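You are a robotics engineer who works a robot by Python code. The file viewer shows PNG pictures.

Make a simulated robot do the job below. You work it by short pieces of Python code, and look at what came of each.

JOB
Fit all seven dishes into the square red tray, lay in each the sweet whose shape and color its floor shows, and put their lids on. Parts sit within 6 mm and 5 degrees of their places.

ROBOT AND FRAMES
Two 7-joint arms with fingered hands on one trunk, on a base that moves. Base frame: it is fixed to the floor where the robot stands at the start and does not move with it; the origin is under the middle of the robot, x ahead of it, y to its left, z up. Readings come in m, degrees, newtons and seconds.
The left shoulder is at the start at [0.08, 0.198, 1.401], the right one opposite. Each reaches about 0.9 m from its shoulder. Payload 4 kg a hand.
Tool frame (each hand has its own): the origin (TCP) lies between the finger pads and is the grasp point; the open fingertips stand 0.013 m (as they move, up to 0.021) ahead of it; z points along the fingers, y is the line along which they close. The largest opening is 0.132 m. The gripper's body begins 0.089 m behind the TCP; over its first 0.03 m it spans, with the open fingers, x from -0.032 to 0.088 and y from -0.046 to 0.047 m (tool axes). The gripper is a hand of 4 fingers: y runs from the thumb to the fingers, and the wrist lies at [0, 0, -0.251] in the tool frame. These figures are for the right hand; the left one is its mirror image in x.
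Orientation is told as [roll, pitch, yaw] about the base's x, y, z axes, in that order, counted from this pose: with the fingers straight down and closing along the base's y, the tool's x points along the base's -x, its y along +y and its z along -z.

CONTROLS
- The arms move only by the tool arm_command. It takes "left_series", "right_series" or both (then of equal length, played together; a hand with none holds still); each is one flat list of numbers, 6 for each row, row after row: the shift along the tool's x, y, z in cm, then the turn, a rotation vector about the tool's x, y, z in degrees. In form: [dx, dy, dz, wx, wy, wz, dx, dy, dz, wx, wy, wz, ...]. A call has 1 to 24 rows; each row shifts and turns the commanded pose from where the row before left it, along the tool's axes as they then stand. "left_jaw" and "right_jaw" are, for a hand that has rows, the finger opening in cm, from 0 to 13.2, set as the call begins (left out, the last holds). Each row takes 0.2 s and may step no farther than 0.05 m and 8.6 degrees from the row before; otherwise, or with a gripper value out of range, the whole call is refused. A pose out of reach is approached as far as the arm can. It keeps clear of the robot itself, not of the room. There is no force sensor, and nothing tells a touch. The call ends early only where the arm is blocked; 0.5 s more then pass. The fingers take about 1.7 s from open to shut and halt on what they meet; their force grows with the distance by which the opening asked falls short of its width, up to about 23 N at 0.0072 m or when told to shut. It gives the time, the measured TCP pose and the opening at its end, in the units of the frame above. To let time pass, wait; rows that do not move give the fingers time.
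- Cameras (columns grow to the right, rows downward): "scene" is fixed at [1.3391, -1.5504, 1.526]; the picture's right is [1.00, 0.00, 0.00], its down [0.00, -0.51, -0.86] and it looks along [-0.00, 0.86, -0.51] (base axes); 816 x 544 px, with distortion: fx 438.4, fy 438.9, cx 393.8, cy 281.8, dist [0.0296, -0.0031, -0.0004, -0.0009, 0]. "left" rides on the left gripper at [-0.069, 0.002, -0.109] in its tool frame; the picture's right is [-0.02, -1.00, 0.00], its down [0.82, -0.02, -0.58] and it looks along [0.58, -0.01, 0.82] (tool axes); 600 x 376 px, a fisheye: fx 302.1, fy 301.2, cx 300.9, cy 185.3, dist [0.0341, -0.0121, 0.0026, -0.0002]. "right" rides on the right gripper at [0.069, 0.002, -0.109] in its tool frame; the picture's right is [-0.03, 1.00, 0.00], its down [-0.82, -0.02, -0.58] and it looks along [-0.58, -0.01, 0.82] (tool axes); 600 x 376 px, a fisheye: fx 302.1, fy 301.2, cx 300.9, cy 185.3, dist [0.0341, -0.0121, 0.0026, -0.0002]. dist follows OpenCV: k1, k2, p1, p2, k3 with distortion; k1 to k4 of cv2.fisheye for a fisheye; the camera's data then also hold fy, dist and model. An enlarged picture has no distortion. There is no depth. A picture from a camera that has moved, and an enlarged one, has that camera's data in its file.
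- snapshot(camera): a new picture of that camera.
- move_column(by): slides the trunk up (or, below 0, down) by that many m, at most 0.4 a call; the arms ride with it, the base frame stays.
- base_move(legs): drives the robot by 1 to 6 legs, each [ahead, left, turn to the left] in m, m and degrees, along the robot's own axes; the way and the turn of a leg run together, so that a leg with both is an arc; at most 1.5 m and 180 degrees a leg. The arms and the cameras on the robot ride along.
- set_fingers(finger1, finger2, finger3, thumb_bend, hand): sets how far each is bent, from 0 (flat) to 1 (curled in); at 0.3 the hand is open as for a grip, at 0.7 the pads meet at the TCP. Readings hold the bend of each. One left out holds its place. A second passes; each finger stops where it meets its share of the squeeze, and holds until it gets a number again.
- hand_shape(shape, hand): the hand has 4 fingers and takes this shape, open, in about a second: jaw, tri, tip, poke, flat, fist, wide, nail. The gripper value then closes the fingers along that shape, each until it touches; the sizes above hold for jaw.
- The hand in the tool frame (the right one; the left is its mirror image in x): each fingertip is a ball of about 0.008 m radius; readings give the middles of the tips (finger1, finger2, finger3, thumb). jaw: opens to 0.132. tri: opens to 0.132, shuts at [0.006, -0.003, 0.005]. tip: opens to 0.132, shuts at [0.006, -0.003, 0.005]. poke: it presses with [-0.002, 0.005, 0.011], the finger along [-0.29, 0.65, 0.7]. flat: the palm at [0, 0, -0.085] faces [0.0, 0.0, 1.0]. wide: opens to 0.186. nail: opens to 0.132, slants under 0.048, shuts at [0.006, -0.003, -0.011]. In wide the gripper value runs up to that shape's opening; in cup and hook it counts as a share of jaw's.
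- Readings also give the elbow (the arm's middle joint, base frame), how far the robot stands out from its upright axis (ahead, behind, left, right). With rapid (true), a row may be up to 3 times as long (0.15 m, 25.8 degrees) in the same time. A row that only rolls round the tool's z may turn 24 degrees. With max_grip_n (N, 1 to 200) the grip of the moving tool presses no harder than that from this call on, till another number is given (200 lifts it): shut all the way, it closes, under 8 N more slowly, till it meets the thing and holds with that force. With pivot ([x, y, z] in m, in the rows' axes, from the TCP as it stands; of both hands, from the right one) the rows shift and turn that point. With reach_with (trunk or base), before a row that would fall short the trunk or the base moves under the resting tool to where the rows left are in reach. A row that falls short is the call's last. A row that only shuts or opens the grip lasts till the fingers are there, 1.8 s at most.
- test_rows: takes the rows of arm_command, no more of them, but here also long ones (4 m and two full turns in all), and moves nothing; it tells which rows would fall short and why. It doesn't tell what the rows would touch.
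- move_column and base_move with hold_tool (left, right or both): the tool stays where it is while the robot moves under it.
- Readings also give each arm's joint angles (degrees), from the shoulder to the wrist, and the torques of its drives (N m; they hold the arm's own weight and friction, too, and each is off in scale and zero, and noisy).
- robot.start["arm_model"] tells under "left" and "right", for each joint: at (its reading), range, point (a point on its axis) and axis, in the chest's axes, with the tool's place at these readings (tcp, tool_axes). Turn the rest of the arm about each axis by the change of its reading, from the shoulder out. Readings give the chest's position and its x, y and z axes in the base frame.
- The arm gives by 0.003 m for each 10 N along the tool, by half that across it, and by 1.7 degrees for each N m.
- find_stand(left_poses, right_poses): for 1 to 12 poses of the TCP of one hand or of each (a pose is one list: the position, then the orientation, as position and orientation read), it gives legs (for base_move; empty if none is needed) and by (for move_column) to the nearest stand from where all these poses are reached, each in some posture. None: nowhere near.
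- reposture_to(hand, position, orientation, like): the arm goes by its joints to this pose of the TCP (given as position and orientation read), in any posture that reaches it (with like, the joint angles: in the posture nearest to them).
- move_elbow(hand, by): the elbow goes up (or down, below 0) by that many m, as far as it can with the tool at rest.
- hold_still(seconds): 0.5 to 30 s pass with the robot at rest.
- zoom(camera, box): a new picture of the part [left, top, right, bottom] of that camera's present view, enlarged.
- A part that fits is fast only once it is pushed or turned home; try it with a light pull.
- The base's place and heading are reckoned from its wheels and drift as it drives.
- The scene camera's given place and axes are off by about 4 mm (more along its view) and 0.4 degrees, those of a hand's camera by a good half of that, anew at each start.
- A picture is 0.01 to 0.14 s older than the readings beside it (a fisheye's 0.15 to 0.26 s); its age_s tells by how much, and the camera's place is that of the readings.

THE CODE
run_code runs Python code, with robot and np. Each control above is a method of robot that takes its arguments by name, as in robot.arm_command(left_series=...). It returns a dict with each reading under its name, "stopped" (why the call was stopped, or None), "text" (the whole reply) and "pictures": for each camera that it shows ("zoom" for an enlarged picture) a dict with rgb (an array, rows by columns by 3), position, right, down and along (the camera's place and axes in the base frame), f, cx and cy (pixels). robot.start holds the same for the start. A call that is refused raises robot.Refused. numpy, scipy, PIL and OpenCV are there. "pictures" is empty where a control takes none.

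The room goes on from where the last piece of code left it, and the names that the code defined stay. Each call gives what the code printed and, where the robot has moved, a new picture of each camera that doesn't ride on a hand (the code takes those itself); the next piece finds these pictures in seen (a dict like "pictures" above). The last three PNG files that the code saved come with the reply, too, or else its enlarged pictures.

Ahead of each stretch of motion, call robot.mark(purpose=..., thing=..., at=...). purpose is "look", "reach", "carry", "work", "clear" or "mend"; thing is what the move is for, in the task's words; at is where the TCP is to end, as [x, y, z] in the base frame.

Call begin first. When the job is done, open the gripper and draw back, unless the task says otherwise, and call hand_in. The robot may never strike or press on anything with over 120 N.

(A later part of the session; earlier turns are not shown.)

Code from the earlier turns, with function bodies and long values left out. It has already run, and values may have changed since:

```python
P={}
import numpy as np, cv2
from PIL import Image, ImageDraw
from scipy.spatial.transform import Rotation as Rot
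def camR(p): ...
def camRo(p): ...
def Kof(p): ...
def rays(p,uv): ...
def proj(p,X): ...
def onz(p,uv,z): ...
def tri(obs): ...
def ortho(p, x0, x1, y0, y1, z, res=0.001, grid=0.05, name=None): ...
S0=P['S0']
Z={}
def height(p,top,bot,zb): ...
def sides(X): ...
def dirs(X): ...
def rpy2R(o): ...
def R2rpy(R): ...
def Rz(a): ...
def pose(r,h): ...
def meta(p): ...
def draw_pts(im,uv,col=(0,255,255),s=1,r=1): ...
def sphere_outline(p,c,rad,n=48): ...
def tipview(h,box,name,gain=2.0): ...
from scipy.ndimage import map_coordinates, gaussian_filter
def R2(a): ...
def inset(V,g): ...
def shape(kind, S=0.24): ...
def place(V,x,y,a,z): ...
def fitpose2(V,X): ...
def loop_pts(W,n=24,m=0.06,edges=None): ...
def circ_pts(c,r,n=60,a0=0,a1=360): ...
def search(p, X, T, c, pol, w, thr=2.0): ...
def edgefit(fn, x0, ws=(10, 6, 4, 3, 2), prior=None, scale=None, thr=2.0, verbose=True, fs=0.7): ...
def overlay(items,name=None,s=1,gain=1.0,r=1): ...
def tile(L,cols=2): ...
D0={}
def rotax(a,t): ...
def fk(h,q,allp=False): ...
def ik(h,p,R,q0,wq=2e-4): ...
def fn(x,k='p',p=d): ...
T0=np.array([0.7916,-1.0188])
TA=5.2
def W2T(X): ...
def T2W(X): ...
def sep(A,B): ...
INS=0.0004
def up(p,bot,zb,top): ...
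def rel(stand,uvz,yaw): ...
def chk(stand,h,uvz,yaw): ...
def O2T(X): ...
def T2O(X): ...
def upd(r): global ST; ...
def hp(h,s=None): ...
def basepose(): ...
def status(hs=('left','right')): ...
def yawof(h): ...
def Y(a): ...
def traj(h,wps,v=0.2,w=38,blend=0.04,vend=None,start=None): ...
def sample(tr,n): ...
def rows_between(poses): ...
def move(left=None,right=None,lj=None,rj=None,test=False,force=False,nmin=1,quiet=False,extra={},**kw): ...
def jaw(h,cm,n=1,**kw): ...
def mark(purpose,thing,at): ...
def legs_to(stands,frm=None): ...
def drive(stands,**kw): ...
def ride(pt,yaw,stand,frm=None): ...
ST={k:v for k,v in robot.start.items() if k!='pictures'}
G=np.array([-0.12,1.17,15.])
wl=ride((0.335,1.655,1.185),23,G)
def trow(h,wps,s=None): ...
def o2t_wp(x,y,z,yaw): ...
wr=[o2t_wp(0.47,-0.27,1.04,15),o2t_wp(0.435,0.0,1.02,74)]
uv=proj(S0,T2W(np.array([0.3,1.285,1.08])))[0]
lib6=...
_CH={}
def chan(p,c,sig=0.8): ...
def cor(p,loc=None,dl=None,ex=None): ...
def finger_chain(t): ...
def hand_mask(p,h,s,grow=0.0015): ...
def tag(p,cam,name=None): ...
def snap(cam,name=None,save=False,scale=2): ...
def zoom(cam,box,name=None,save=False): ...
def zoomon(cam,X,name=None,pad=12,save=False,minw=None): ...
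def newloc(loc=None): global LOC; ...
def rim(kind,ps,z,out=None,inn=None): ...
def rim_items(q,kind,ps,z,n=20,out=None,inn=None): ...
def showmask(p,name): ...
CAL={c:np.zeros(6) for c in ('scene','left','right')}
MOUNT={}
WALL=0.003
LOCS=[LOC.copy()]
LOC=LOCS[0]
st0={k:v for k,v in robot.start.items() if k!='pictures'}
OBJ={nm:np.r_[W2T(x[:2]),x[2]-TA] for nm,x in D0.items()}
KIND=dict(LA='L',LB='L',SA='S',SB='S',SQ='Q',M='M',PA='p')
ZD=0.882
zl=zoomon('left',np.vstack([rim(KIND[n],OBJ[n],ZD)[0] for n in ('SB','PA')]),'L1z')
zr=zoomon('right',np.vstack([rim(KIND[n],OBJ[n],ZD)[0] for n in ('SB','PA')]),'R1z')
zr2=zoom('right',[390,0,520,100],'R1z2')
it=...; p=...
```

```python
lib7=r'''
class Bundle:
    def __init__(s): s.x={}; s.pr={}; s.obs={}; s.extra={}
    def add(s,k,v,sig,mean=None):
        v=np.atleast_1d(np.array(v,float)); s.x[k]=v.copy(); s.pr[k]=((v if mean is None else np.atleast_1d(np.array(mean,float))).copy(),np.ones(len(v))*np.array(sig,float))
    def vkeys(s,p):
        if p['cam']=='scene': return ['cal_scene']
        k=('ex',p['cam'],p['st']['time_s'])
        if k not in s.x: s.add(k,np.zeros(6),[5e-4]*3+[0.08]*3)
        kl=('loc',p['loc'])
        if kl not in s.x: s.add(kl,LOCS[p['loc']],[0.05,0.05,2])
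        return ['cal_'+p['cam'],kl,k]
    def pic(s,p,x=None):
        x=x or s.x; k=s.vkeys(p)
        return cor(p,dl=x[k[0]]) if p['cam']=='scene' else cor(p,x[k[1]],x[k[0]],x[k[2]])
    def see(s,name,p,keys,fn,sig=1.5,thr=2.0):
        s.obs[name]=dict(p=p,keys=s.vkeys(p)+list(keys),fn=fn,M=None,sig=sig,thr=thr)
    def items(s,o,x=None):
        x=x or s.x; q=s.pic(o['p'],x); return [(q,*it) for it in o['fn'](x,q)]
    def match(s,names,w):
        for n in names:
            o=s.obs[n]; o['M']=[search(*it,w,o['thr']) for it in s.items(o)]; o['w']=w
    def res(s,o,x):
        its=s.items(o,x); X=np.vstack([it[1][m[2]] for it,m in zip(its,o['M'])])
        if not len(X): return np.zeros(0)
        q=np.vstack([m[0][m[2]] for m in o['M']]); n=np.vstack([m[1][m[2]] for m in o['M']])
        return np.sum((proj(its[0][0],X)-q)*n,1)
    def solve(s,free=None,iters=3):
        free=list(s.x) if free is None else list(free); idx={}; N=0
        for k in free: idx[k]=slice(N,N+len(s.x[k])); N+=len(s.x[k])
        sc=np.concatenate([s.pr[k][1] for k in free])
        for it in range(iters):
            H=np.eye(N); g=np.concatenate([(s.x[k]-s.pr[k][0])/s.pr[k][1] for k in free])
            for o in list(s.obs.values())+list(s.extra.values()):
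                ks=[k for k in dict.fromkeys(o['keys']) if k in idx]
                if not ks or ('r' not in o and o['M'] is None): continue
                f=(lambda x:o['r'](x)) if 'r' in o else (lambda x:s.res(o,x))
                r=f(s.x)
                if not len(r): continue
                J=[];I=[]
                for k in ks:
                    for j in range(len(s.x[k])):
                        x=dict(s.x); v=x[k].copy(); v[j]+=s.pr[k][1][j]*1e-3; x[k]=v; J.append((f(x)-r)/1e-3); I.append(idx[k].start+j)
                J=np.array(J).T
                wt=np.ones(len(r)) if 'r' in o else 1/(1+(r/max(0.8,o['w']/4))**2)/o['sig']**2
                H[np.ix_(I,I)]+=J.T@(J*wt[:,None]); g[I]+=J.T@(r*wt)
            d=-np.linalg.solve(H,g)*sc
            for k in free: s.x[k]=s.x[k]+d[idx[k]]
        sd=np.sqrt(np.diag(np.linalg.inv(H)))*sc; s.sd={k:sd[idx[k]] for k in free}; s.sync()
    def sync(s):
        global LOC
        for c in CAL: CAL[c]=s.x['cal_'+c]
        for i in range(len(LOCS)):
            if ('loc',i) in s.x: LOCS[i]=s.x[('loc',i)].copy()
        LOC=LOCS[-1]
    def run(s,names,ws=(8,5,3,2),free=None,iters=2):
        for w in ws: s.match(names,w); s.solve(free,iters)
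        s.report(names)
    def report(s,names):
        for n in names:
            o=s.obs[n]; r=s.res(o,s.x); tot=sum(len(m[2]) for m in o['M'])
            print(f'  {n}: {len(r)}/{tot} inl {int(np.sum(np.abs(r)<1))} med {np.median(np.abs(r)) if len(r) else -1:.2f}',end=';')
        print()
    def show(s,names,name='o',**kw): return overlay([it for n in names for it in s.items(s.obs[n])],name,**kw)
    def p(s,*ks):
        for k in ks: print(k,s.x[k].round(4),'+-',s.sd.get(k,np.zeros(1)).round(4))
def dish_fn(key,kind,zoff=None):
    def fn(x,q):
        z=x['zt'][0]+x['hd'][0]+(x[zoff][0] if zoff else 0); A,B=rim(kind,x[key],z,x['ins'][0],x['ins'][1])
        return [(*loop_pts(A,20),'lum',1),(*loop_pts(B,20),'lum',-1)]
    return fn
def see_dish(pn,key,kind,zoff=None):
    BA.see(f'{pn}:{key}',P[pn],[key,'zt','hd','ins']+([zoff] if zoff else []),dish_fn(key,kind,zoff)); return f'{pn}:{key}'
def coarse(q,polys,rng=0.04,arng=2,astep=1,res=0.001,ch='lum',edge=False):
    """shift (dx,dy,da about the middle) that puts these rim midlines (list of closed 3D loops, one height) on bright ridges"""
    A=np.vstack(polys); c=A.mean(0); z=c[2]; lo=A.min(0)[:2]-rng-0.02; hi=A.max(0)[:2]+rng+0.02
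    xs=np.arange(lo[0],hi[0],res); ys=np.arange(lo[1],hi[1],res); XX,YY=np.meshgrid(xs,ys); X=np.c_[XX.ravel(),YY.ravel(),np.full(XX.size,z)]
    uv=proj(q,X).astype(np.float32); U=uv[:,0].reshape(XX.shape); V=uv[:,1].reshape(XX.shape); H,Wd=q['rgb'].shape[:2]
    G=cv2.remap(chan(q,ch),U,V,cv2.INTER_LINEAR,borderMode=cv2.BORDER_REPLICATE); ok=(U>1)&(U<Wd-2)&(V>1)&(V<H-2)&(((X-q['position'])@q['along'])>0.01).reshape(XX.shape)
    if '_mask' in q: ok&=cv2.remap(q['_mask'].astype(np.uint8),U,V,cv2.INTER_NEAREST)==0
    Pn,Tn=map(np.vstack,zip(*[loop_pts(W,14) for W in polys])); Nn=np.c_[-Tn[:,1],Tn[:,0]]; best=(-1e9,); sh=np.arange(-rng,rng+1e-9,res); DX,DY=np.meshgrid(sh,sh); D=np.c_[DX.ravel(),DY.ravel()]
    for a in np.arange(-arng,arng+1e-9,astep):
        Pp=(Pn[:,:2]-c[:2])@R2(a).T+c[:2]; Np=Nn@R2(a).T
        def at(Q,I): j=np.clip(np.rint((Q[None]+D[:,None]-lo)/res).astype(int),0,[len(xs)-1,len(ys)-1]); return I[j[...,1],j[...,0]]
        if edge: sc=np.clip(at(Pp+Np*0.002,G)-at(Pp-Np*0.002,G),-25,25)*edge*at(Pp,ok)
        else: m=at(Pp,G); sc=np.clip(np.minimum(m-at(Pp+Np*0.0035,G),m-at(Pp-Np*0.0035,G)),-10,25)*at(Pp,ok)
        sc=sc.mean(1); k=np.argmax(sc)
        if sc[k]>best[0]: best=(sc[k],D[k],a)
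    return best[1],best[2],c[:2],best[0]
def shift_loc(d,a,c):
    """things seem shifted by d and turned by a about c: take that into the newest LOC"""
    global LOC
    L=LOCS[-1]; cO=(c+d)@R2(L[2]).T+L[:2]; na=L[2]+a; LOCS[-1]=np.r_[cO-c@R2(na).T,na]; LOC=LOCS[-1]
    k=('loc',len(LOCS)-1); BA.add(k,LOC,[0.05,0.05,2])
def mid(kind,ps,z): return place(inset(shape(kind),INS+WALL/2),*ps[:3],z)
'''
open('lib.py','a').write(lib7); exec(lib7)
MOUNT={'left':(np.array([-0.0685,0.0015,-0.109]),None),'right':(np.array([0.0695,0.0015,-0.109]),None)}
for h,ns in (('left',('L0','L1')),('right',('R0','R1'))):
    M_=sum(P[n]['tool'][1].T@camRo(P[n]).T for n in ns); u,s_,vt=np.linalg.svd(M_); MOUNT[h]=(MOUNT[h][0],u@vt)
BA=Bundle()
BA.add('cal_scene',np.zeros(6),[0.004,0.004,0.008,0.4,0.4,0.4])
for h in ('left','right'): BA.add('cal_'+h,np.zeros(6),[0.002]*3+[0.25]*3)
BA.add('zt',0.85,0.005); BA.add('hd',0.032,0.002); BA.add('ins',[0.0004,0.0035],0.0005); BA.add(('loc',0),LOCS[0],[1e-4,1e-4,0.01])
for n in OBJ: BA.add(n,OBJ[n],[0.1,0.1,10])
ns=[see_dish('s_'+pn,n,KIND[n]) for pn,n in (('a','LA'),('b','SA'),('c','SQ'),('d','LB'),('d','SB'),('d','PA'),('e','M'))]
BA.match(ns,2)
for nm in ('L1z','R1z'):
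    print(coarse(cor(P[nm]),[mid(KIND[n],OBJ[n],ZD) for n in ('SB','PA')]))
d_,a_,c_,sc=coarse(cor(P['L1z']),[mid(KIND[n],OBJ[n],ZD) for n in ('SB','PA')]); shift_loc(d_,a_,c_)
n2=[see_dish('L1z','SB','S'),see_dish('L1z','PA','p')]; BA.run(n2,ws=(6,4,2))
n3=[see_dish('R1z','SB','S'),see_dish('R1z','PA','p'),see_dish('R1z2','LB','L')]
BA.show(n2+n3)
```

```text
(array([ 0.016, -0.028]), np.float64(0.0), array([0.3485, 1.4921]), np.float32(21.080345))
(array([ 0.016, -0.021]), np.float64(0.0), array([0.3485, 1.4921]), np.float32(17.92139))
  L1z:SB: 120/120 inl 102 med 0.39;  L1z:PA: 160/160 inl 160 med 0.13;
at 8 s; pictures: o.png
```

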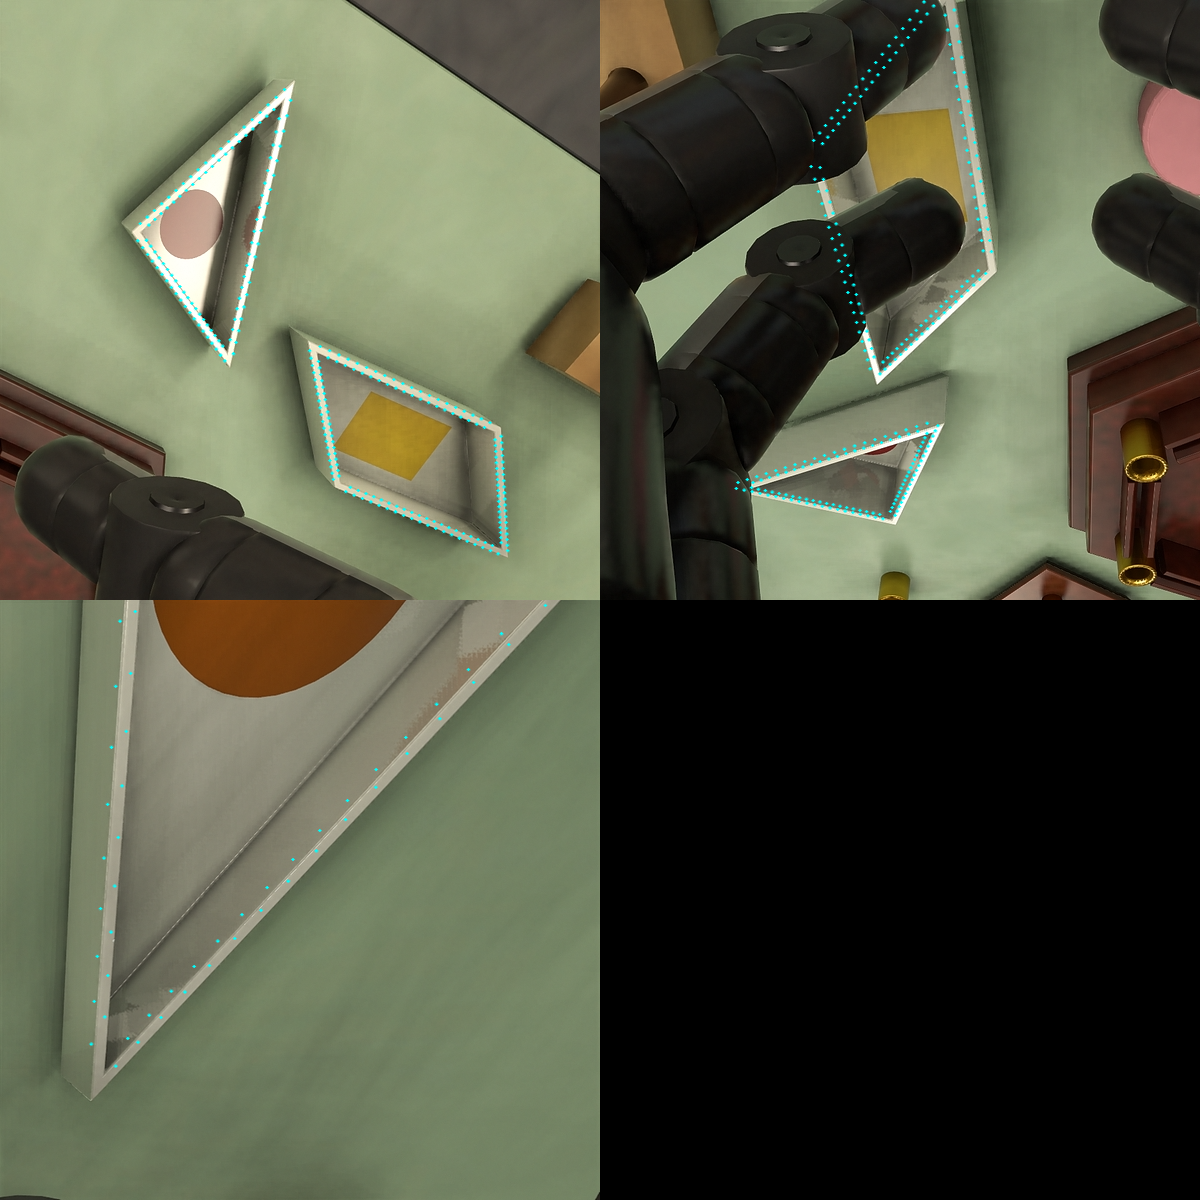

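```python
lib8=r'''
_cor=cor
def cor(p,loc=None,dl=None,ex=None):
    q=_cor(p,loc,dl,ex)
    if p['cam']!='scene':
        loc=LOCS[p['loc']] if loc is None else loc; tp,tR=p['tool']
        if ex is not None: tp=tp+ex[:3]; tR=Rot.from_rotvec(np.radians(ex[3:])).as_matrix()@tR
        Z_=Rz(-loc[2]); q['toolT']=(Z_@(tp-[loc[0],loc[1],0]),Z_@tR)
    return q
def see_tips(pn):
    p=dict(P[pn]); p.pop('_mask',None); h=p['cam']; T=np.array(p['st'][h+'_fingertips']); k='hg_'+pn
    BA.add(k,np.abs(T[:,1]).mean(),0.0004)
    def fn(x,q):
        tp,tR=q['toolT']; out=[]
        for sx in (1,-1):
            for sy in (1,-1):
                c=tp+tR@np.array([0.018*sx,sy*x[k][0],0.005]); d=c-q['position']; L=np.linalg.norm(d); d/=L
                a=-sy*tR[:,1]+0.7*tR[:,2]; a=a-d*(a@d); a/=np.linalg.norm(a); b=np.cross(a,d); t=np.radians(np.linspace(-70,70,16)); r=x['rtip'][0]
                X=c-d*r*r/L+r*np.sqrt(1-r*r/L/L)*(np.outer(np.cos(t),a)+np.outer(np.sin(t),b)); Tn=-np.outer(np.sin(t),a)+np.outer(np.cos(t),b)
                out.append((X,Tn,'lum',-1))
        return out
    BA.see(pn+':tips',p,[k,'rtip'],fn,sig=3); return pn+':tips'
'''
open('lib.py','a').write(lib8); exec(lib8)
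BA.add('rtip',0.0078,0.0005)
BA.run(n3,ws=(14,9,5,3)); BA.run(n2+n3,ws=(3,2))
zoom('left',[220,90,380,230],'L1t'); zoom('right',[225,90,385,230],'R1t')
nt=[see_tips('L1t'),see_tips('R1t')]
BA.run(nt,ws=(24,16,10,6,4,3)); BA.run(n2+n3+nt,ws=(3,2))
BA.p('cal_left','cal_right','cal_scene','rtip','zt','hd','ins',('loc',1),'SB','PA','LB','LA')
BA.show(n2+n3+nt)
```

```text
R1z:SB: 115/120 inl 115 med 0.19;  R1z:PA: 88/160 inl 85 med 0.25;  R1z2:LB: 49/120 inl 49 med 0.21;
  L1z:SB: 120/120 inl 102 med 0.36;  L1z:PA: 160/160 inl 160 med 0.12;  R1z:SB: 115/120 inl 115 med 0.19;  R1z:PA: 88/160 inl 84 med 0.24;  R1z2:LB: 49/120 inl 49 med 0.21;
  L1t:tips: 54/64 inl 30 med 0.88;  R1t:tips: 56/64 inl 25 med 1.28;
  L1z:SB: 120/120 inl 102 med 0.35;  L1z:PA: 160/160 inl 160 med 0.10;  R1z:SB: 115/120 inl 115 med 0.19;  R1z:PA: 88/160 inl 87 med 0.24;  R1z2:LB: 49/120 inl 49 med 0.19;  L1t:tips: 40/64 inl 26 med 0.76;  R1t:tips: 41/64 inl 23 med 0.97;
cal_left [ 0.0006 -0.0004  0.0027  0.0326 -0.1595 -0.0634] +- [0.0006 0.0003 0.0011 0.161  0.1614 0.1258]
cal_right [ 0.0009 -0.0019  0.0018  0.0764  0.0166  0.0904] +- [0.0005 0.0004 0.0008 0.1648 0.1293 0.1245]
cal_scene [-0.0001 -0.0012 -0.0014 -0.1826  0.0569 -0.0677] +- [0.004  0.0031 0.0054 0.0323 0.3242 0.2002]
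rtip [0.008] +- [0.0002]
zt [0.8514] +- [0.0021]
hd [0.0322] +- [0.0019]
ins [0.0007 0.0038] +- [0.0001 0.0001]
('loc', 1) [ 0.803  -1.0178  5.0563] +- [0.0066 0.0077 0.4027]
SB [ 0.3756  1.5571 22.9995] +- [0.0144 0.0072 0.4076]
PA [  0.3329   1.4004 -86.2199] +- [0.0134 0.0071 0.3882]
LB [ 0.1674  1.1673 97.3358] +- [0.012  0.0071 0.3868]
LA [  0.2907   0.6509 -89.863 ] +- [0.0089 0.0064 0.3889]
at 8 s; pictures: o.png
```

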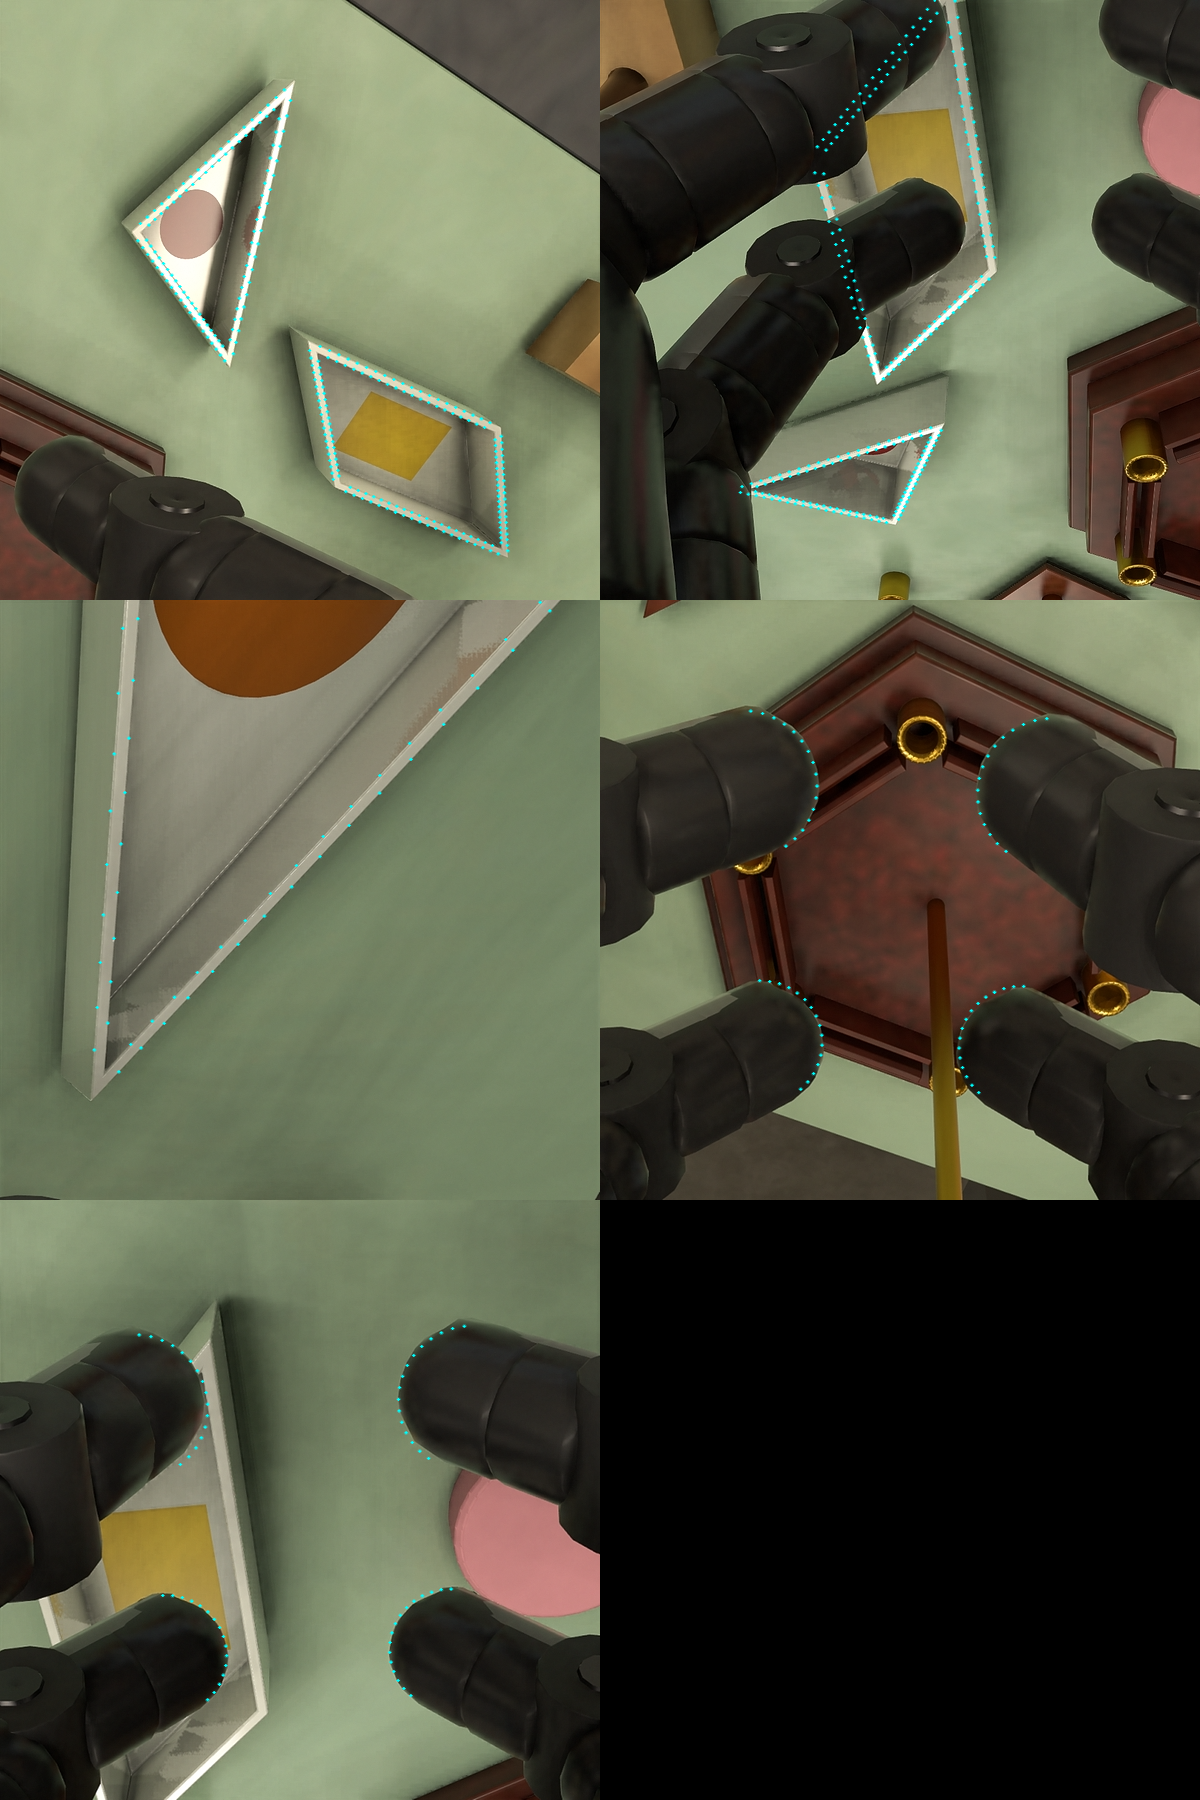

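```python
for n in nt: BA.obs[n]['sig']=6
# the tray: anchors the table frame
BA.add('tray',[0.197,0.2853,0.05],[3e-4,3e-4,0.03]); BA.add('trd',[0.263,0.247,0.018,0.005],[0.002,0.002,0.002,0.002])
def tray_fn(key='tray',outer=(0,1,2,3),inner=(0,1,2,3),occ=None):
    def fn(x,q):
        out=[]; z=x['zt'][0]+x['trd'][2]; A=place(shape('T',x['trd'][0]),*x[key],z); B=place(shape('T',x['trd'][1]),*x[key],z); Ab=A.copy(); Ab[:,2]=x['zt'][0]
        for i in range(4):
            t=A[(i+1)%4]-A[i]; n=np.array([t[1],-t[0],0]); n/=np.linalg.norm(n); facing=(q['position']-A[i])@n; fi=(q['position']-B[i])@n
            if i in outer: out.append((*loop_pts(A,24,edges=[i]),'red' if q['_fo'][i]<0 else 'r',1))
            if i in inner and q['_fi'][i]<-0.03: out.append((*loop_pts(B,24,edges=[i]),'r',-1))
        return out
    return fn
def see_tray(pn,key='tray',**kw):
    p=P[pn]; q=BA.pic(p); fo=[];fi=[]
    for S_,L in ((BA.x['trd'][0],fo),(BA.x['trd'][1],fi)):
        A=place(shape('T',S_),*BA.x[key],0)
        for i in range(4):
            t=A[(i+1)%4]-A[i]; n=np.array([t[1],-t[0],0]); L.append((q['position']-A[i])@n/np.linalg.norm(n))
    p['_fo']=fo;p['_fi']=fi
    BA.see(f'{pn}:{key}',p,[key,'zt','trd'],tray_fn(key,**kw),thr=1.2); return f'{pn}:{key}'
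n=see_tray('s_g'); BA.run([n],ws=(25,15,8,4,2),iters=3); BA.p('cal_left','cal_right','cal_scene','zt','hd','ins','trd',('loc',1),'SB','PA','LB','LA')
print('pole top',tri([(cor(P['s_k']),(135,76)),(cor(P['L1']),(629/2,563/2))]))
print('post top',tri([(cor(P['s_d']),(577,13)),(cor(P['R1']),(181/2,568/2))]))
def wallpt(kind,ps,edge,s=None):
    """point on the midline of a wall (s from its first corner; default its middle) and the wall's direction"""
    V=mid(kind,ps,0)[:,:2]; a,b=V[edge],V[(edge+1)%len(V)]; L=np.linalg.norm(b-a); t=(b-a)/L
    return a+t*(L/2 if s is None else s),np.degrees(np.arctan2(t[1],t[0]))
def ztop(): return BA.x['zt'][0]+BA.x['hd'][0]
print(mid('p',BA.x['PA'],0)); gp,ga=wallpt('p',BA.x['PA'],2,0.029); print(gp,ga)
mark('reach','parallelogram dish',[*gp,ztop()])
move(right=[([gp[0]-0.012,gp[1]-0.01,0.97],ga),([*gp,ztop()+0.035],ga)])
snap('right','R2',True)
```

```text
s_g:tray: 144/144 inl 144 med 0.09;
cal_left [-0.0003 -0.0003  0.0009 -0.0504 -0.0795 -0.0706] +- [0.0008 0.0005 0.0014 0.1767 0.1729 0.1494]
cal_right [ 0.0011 -0.0016  0.0006  0.0913 -0.0009  0.0836] +- [0.0007 0.0005 0.0012 0.1692 0.1301 0.15  ]
cal_scene [-0.0001 -0.0044  0.0003 -0.1839 -0.0127 -0.106 ] +- [0.0017 0.0017 0.0026 0.0276 0.069  0.0525]
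zt [0.8513] +- [0.0019]
hd [0.0331] +- [0.0017]
ins [0.0007 0.0037] +- [0.0001 0.0001]
trd [0.2625 0.2468 0.0171 0.005 ] +- [0.0008 0.0008 0.0017 0.002 ]
('loc', 1) [ 0.8044 -1.0231  4.9859] +- [0.0043 0.0041 0.1769]
SB [ 0.3728  1.5635 23.0911] +- [0.0018 0.0045 0.1675]
PA [  0.3302   1.4065 -86.141 ] +- [0.0017 0.0042 0.1165]
LB [ 0.1647  1.1727 97.4187] +- [0.0015 0.0039 0.1117]
LA [  0.2889   0.6557 -89.7852] +- [0.0011 0.003  0.1223]
pole top (array([0.1654, 1.5792, 1.1141]), [0.0007548049959543574, 0.0007548049959542799])
post top (array([0.4161, 1.3492, 1.0423]), [0.00015280863477477896, 0.00015280863477454547])
[[0.3002 1.4337 0.    ]
 [0.3079 1.3193 0.    ]
 [0.3602 1.3792 0.    ]
 [0.3525 1.4936 0.    ]]
[0.3582 1.4081] 93.85903641030592
right [0.3564 1.4066 0.9195] [-0.1   0.1  93.91] gap 0.0213 q [-32.7, 26.2, 27.2, 41.3, 141.3, 116.0, 5.6]
base [-0.135  1.172 15.214] chest z 1.4051 t 10.2 stopped None
at 10 s; pictures: scene, R2.png
```

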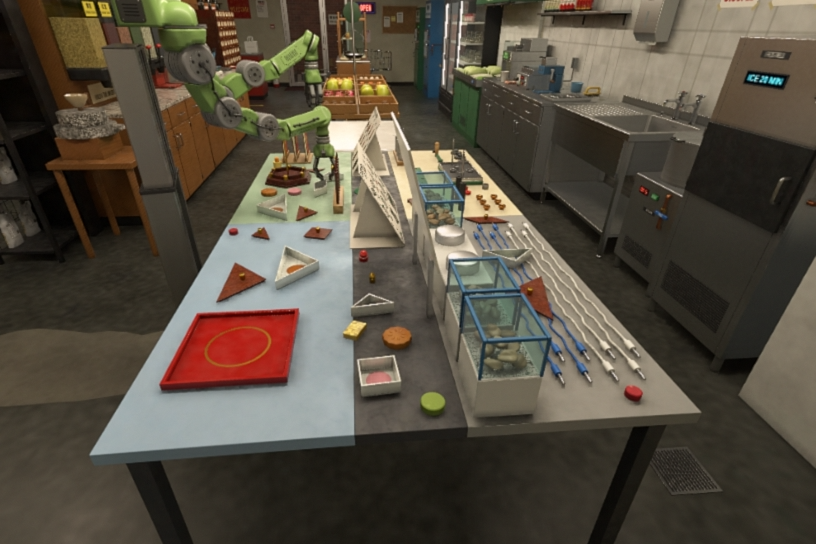

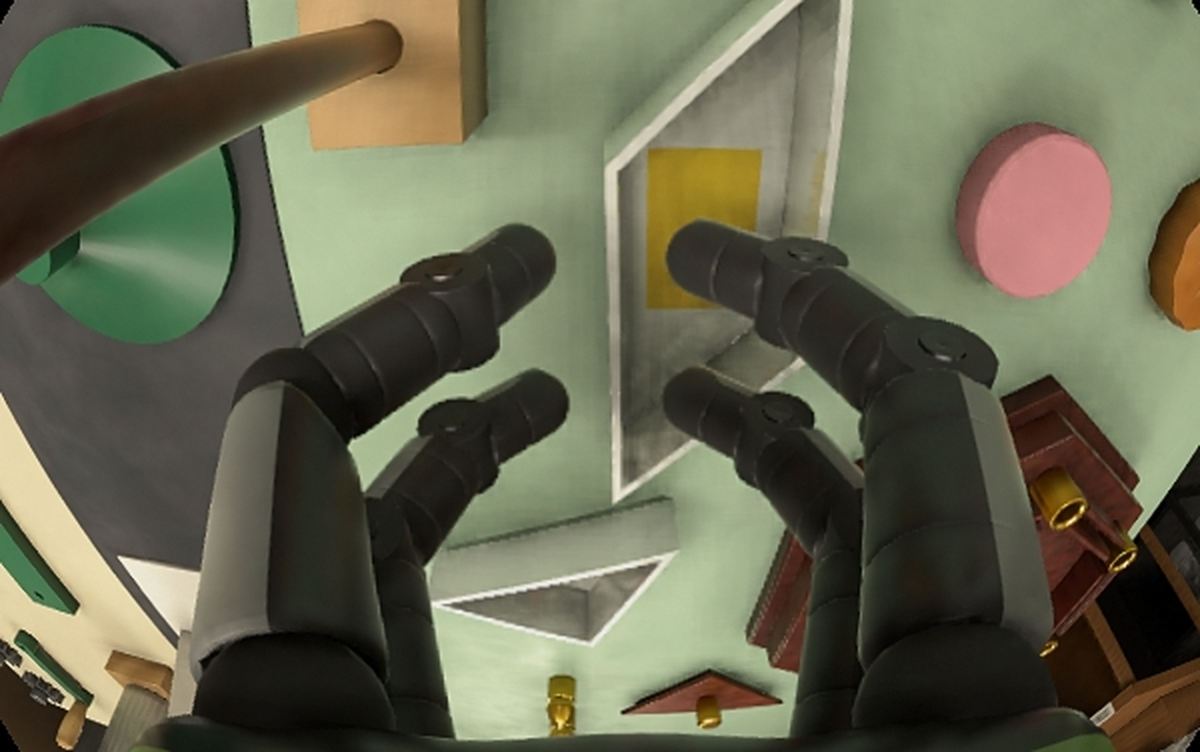

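```python
zoom('right',[200,0,450,330],'R2z')
n=[see_dish('R2z','PA','p'),see_dish('R2z','SB','S')]
BA.run(n,ws=(8,5,3,2)); BA.p('cal_left','cal_right','cal_scene','zt','hd','ins','trd',('loc',1),'SB','PA',('ex','right',ST['time_s']))
print(ztop(),BA.pic(P['R2z'])['toolT'][0],wallpt('p',BA.x['PA'],2,0.029)); status()
BA.show(n,s=2);
```

```text
R2z:PA: 116/160 inl 114 med 0.18;  R2z:SB: 119/120 inl 119 med 0.10;
cal_left [ 0.0002 -0.0004  0.0023  0.001   0.0517 -0.0956] +- [0.0007 0.0005 0.0013 0.1681 0.158  0.144 ]
cal_right [ 0.0008 -0.0021  0.0006 -0.0536  0.0379  0.0619] +- [0.0006 0.0004 0.0012 0.1407 0.1026 0.1396]
cal_scene [-0.0002 -0.0041  0.0015 -0.1881 -0.0239 -0.0982] +- [0.0017 0.0017 0.0026 0.0263 0.0686 0.0523]
zt [0.8512] +- [0.0019]
hd [0.0333] +- [0.0017]
ins [0.0007 0.0038] +- [0.0001 0.0001]
trd [0.2623 0.2466 0.0169 0.005 ] +- [0.0008 0.0008 0.0017 0.002 ]
('loc', 1) [ 0.8034 -1.0213  4.9925] +- [0.0041 0.0038 0.1678]
SB [ 0.3726  1.5607 23.1255] +- [0.0018 0.004  0.1563]
PA [  0.3301   1.4039 -86.0968] +- [0.0017 0.0038 0.1061]
('ex', 'right', 10.2) [ 0.0007  0.0006  0.0001 -0.0298  0.0099 -0.0109] +- [0.0004 0.0004 0.0004 0.0693 0.0762 0.064 ]
0.884510333711876 [0.3582 1.4051 0.9196] (array([0.3581, 1.4056]), np.float64(93.90317175581572))
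left [0.3136 1.6621 1.185 ] [ 0.2  -0.1  23.71] gap 0.0185 q [18.0, 22.1, 84.1, 10.9, 109.7, 159.6, -169.9]
right [0.3574 1.4046 0.9195] [-0.1   0.1  93.91] gap 0.0213 q [-32.7, 26.2, 27.2, 41.3, 141.3, 116.0, 5.6]
base [-0.134  1.17  15.207] chest z 1.4051 t 10.2 stopped None
Traceback (most recent call last):
  File "code22", line 6, in <module>
    BA.show(n,s=2);
    ~~~~~~~^^^^^^^
TypeError: Bundle.show() got multiple values for argument 's'
at 10 s; pictures: 089_zoom.png
```

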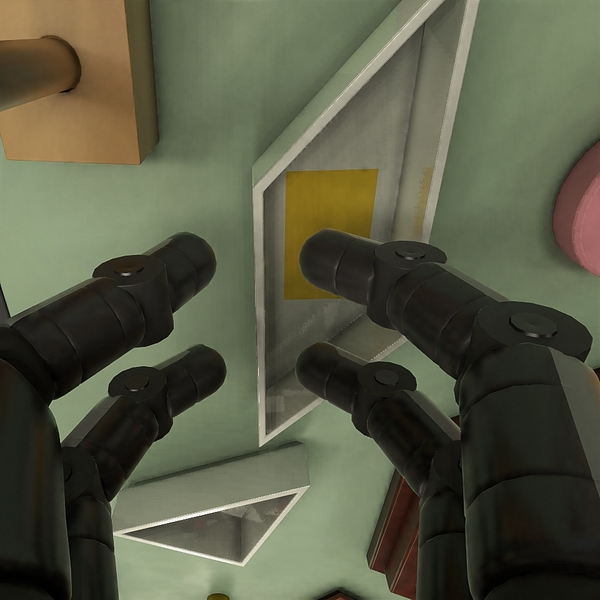

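```python
def _show(self,names,name='o',**kw): return overlay([it for n in names for it in self.items(self.obs[n])],name,**kw)
Bundle.show=_show
def exnow(h):
    k=('ex',h,ST['time_s']); return BA.x.get(k,np.zeros(6))
_hp0=hp
def hp(h,s=None):
    s=s or ST; p,R=pose(s,h); e=BA.x.get(('ex',h,s['time_s']),np.zeros(6)); p=p+e[:3]; R=Rot.from_rotvec(np.radians(e[3:])).as_matrix()@R
    return O2T(p),Rz(-LOC[2])@R
gp,ga=wallpt('p',BA.x['PA'],2,0.029)
move(right=[([*gp,ztop()-0.003],ga)],v=0.08)
jaw('right',0); print(ST['right_fingertips'])
zoom('right',[170,0,500,330],'R3z',True)
mark('carry','parallelogram dish',[*gp,ztop()+0.04])
move(right=[([*gp,ztop()+0.04],ga)],v=0.08); print(ST['right_fingertips'])
zoom('right',[170,0,500,330],'R4z',True)
zoomon('scene',[[*gp,0.93]],'S4z',save=True);
```

```text
right [0.3581 1.4064 0.8802] [-0.1   0.   93.91] gap 0.0213 q [-32.8, 29.6, 20.1, 38.8, 145.8, 107.0, 10.3]
base [-0.134  1.17  15.207] chest z 1.4051 t 11.4 stopped None
right gap 0.0003 bend [0.71, 0.71, 0.71, 0.71] None
[[0.0176, 0.0072, 0.0047], [-0.0179, 0.0075, 0.0051], [-0.0182, -0.0057, 0.0043], [0.0178, -0.0061, 0.004]]
right [0.3594 1.4068 0.9252] [ 0.2  -0.2  93.91] gap 0.0003 q [-32.6, 26.8, 27.3, 41.2, 141.0, 117.0, 4.9]
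base [-0.134  1.17  15.207] chest z 1.4051 t 14.8 stopped None
[[0.0176, 0.0072, 0.0047], [-0.0179, 0.0075, 0.0051], [-0.0182, -0.0057, 0.0043], [0.0178, -0.0061, 0.004]]
at 15 s; pictures: scene, R3z.png, R4z.png, S4z.png
```

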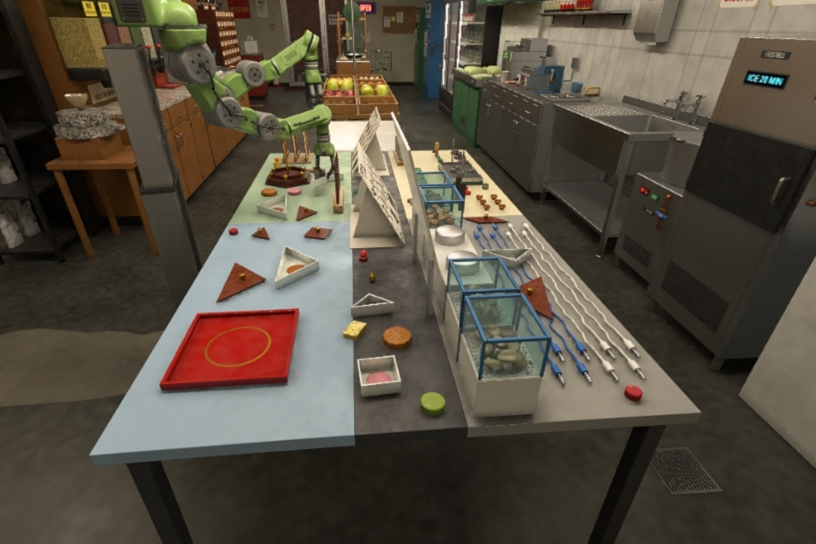

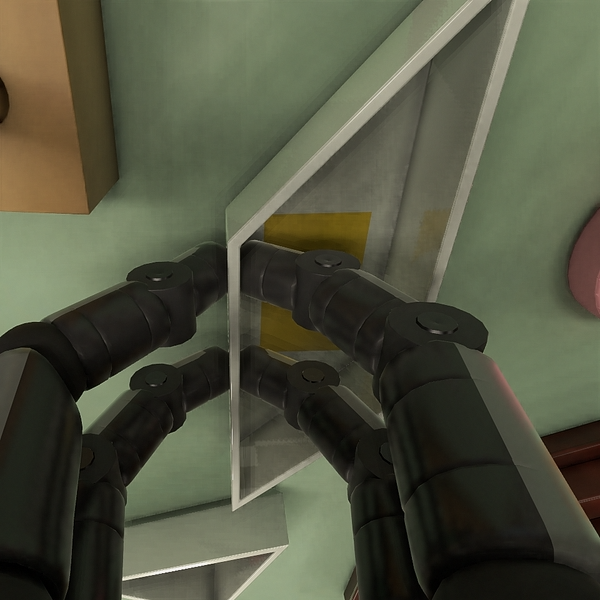

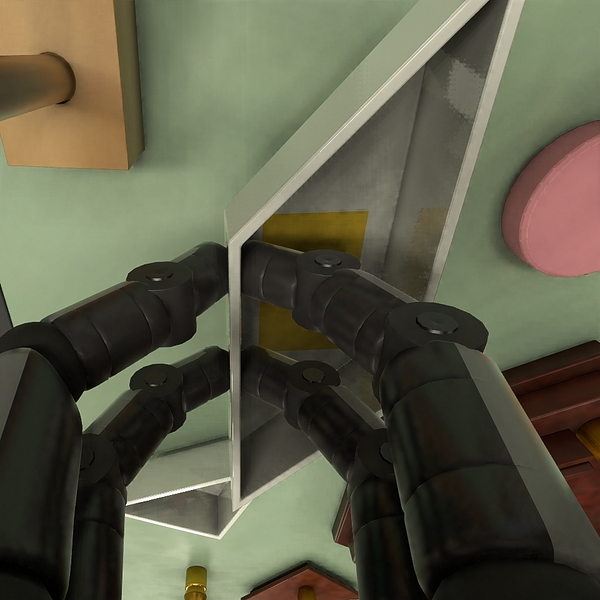

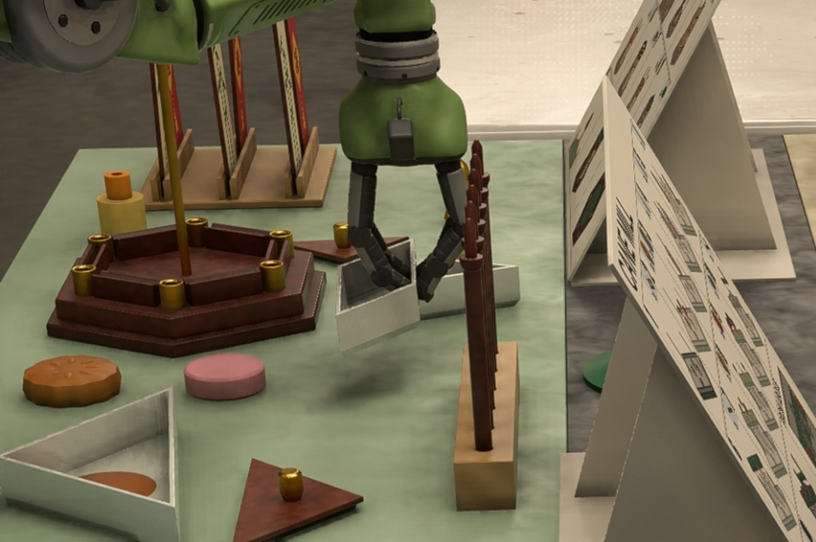

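```python
lib9=r'''
def P6(x): return np.array(x[:3]),Rot.from_euler('xyz',x[3:6],degrees=True).as_matrix()
def to6(p,R): return np.r_[p,Rot.from_matrix(R).as_euler('xyz',degrees=True)]
def xf(x,X): p,R=P6(x); return X@R.T+p
def rim3(kind):
    V=shape(kind); i0,i1=BA.x['ins']; return place(inset(V,i0),0,0,0,0),place(inset(V,i1),0,0,0,0)
HELD={}
def held_pose(h,s=None):
    tp,tR=hp(h,s); p,R=HELD[h]['rel']; return to6(tp+tR@p,tR@R)
def take(h,key,kind,z=None,**kw):
    tp,tR=hp(h); x=BA.x[key]; p=np.array([x[0],x[1],ztop() if z is None else z]); R=Rz(x[2])
    HELD[h]=dict(key=key,kind=kind,rel=(tR.T@(p-tp),tR.T@R),**kw)
def fit_held(h,pics,ws=(14,9,5,3,2),show='o',s=1,model=None,sig=(0.004,0.004,0.003,6,6,4)):
    """pose of the held part (origin: middle of its top) in the table frame, from these pictures; updates HELD"""
    qs=[BA.pic(p) for p in pics]; x0=held_pose(h); kind=HELD[h]['kind']
    def fn(x):
        if model: return [it for q in qs for it in model(q,x)]
        A,B=rim3(kind); return [it for q in qs for it in ((q,*loop_pts(xf(x,A),24),'lum',1),(q,*loop_pts(xf(x,B),24),'lum',-1))]
    x=edgefit(fn,x0,ws=ws,scale=[1e-3]*3+[1]*3,prior=lambda x:(x-x0)/np.array(sig))
    tp,tR=hp(h); p,R=P6(x); HELD[h]['rel']=(tR.T@(p-tp),tR.T@R)
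    print(h,'held at',x.round(4),'in tool',to6(HELD[h]['rel'][0],HELD[h]['rel'][1]@np.diag([1,-1,-1])).round(4))
    if show: overlay(fn(x),show,s=s)
    return x
def tool_for(h,pos,yaw,level=True):
    """tool pose that puts the held part's top middle at pos with this yaw (level: also takes out its tilt)"""
    p,R=HELD[h]['rel']; tR=Rz(yaw)@R.T
    if not level:
        a=R2rpy(tR)[2]; tR=Y(a); a+=((yaw-to6(p,tR@R)[5]+180)%360-180); tR=Y(a)
    return np.array(pos)-tR@p,tR
'''
open('lib.py','a').write(lib9); exec(lib9)
STnow=ST
ST=P['R3z']['st']; take('right','PA','p'); print(held_pose('right')); fit_held('right',[P['R3z']],show='o1')
ST=STnow; fit_held('right',[P['R4z']],show='o2',s=2);
```

```text
[  0.3301   1.4039   0.8845   0.       0.     -86.0968]
  fit: 131/192 pts, inl 122, med 0.24px
right held at [  0.3294   1.4029   0.8867   0.764   -0.2537 -86.3403] in tool [ 0.0005  0.028  -0.0055  0.5644  0.3545  0.2465]
  fit: 124/192 pts, inl 121, med 0.20px
right held at [  0.331    1.4042   0.9294   2.0654   0.4553 -86.5991] in tool [ 0.0007  0.0285 -0.0041  2.2671 -0.2571  0.5057]
at 15 s; pictures: o1.png, o2.png
```

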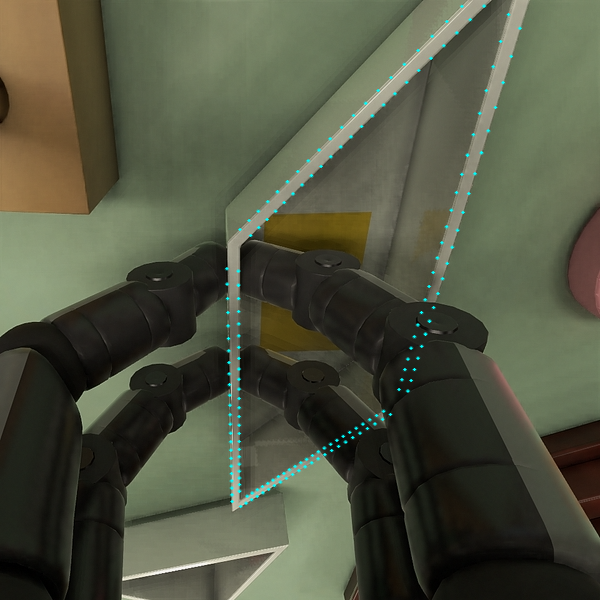

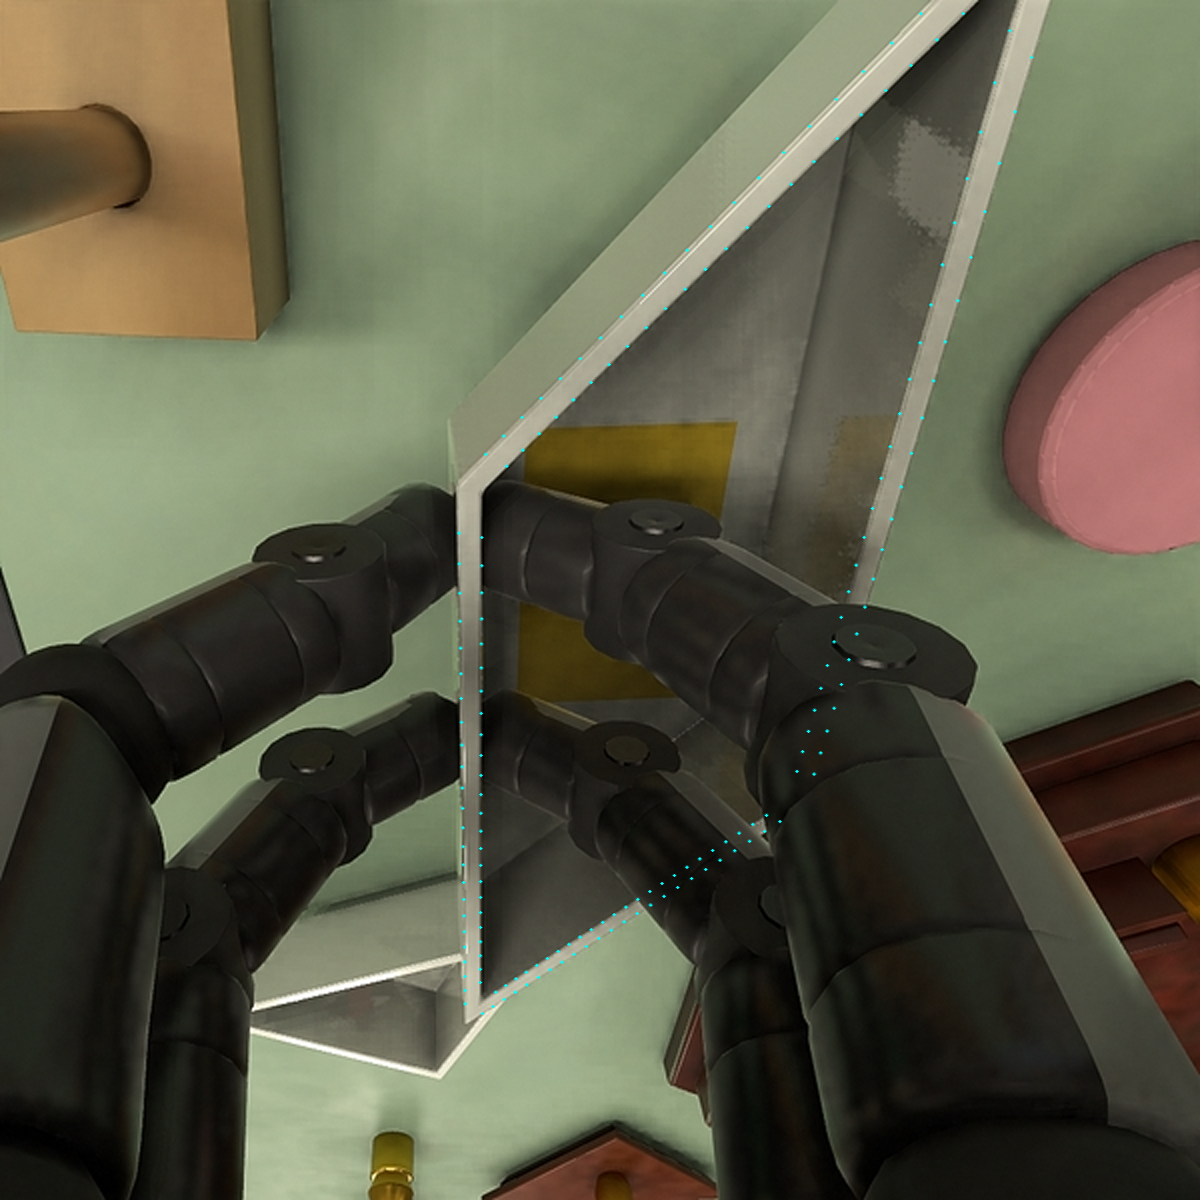

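```python
gp,ga=wallpt('S',BA.x['SB'],0); print(gp,ga)
wl=[([gp[0]-0.01,gp[1]+0.015,1.16],ga),([*gp,ztop()+0.035],ga)]
wr=[([0.305,1.36,0.96],94),([0.315,1.10,0.96],97),([0.335,0.93,0.96],100)]
ok=move(left=wl,right=wr,test=True)
if ok:
    mark('reach','small triangular dish',[*gp,ztop()])
    move(left=wl,right=wr,lj=1.0)
    snap('left','L5',True); zoom('left',[170,0,470,300],'L5z'); zoom('right',[170,0,500,330],'R5z'); fit_held('right',[P['R5z']],show=None)
    n=[see_dish('L5z','SB','S')]; BA.run(n,ws=(10,6,3,2)); BA.show(n,s=2)
    BA.p('cal_left','cal_right','zt','hd','ins','SB',('ex','left',ST['time_s'])); print(ztop(),hp('left')[0],wallpt('S',BA.x['SB'],0))
```

```text
[0.3797 1.5441] 23.125519017198993
15 rows: every row is in reach
left 
left [0.3812 1.5427 0.9182] [ 0.   -0.1  23.31] gap 0.0104 q [2.6, 14.7, 45.1, 33.3, 142.5, 113.6, -122.1]
right [0.3346 0.9285 0.9591] [  0.     0.2  100.01] gap 0.0003 q [27.5, -30.5, 66.8, 72.3, 126.7, 138.9, -75.4]
base [-0.134  1.17  15.207] chest z 1.4069 t 18.9 stopped None
  fit: 124/192 pts, inl 121, med 0.19px
right held at [  0.307    0.9228   0.9576   3.0475   0.385  -80.5156] in tool [ 0.0008  0.0282  0.0015  3.0457 -0.585   0.5231]
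  L5z:SB: 74/120 inl 73 med 0.37;
cal_left [ 0.0001 -0.0007  0.002  -0.0842  0.0782 -0.1257] +- [0.0006 0.0003 0.0011 0.1196 0.1421 0.136 ]
cal_right [ 0.0005 -0.002   0.0008 -0.0611  0.0355  0.0454] +- [0.0006 0.0004 0.001  0.1376 0.1014 0.131 ]
zt [0.851] +- [0.0018]
hd [0.0333] +- [0.0016]
ins [0.0007 0.0038] +- [0.0001 0.0001]
SB [ 0.3725  1.5606 23.1102] +- [0.0018 0.0038 0.1416]
('ex', 'left', 18.9) [ 0.0001 -0.0001  0.     -0.0032  0.0025  0.0067] +- [0.0004 0.0004 0.0005 0.0798 0.0797 0.0749]
0.8842955912755088 [0.3814 1.5422 0.9182] (array([0.3796, 1.544 ]), np.float64(23.11022731907789))
at 19 s; pictures: scene, L5.png, o.png
```

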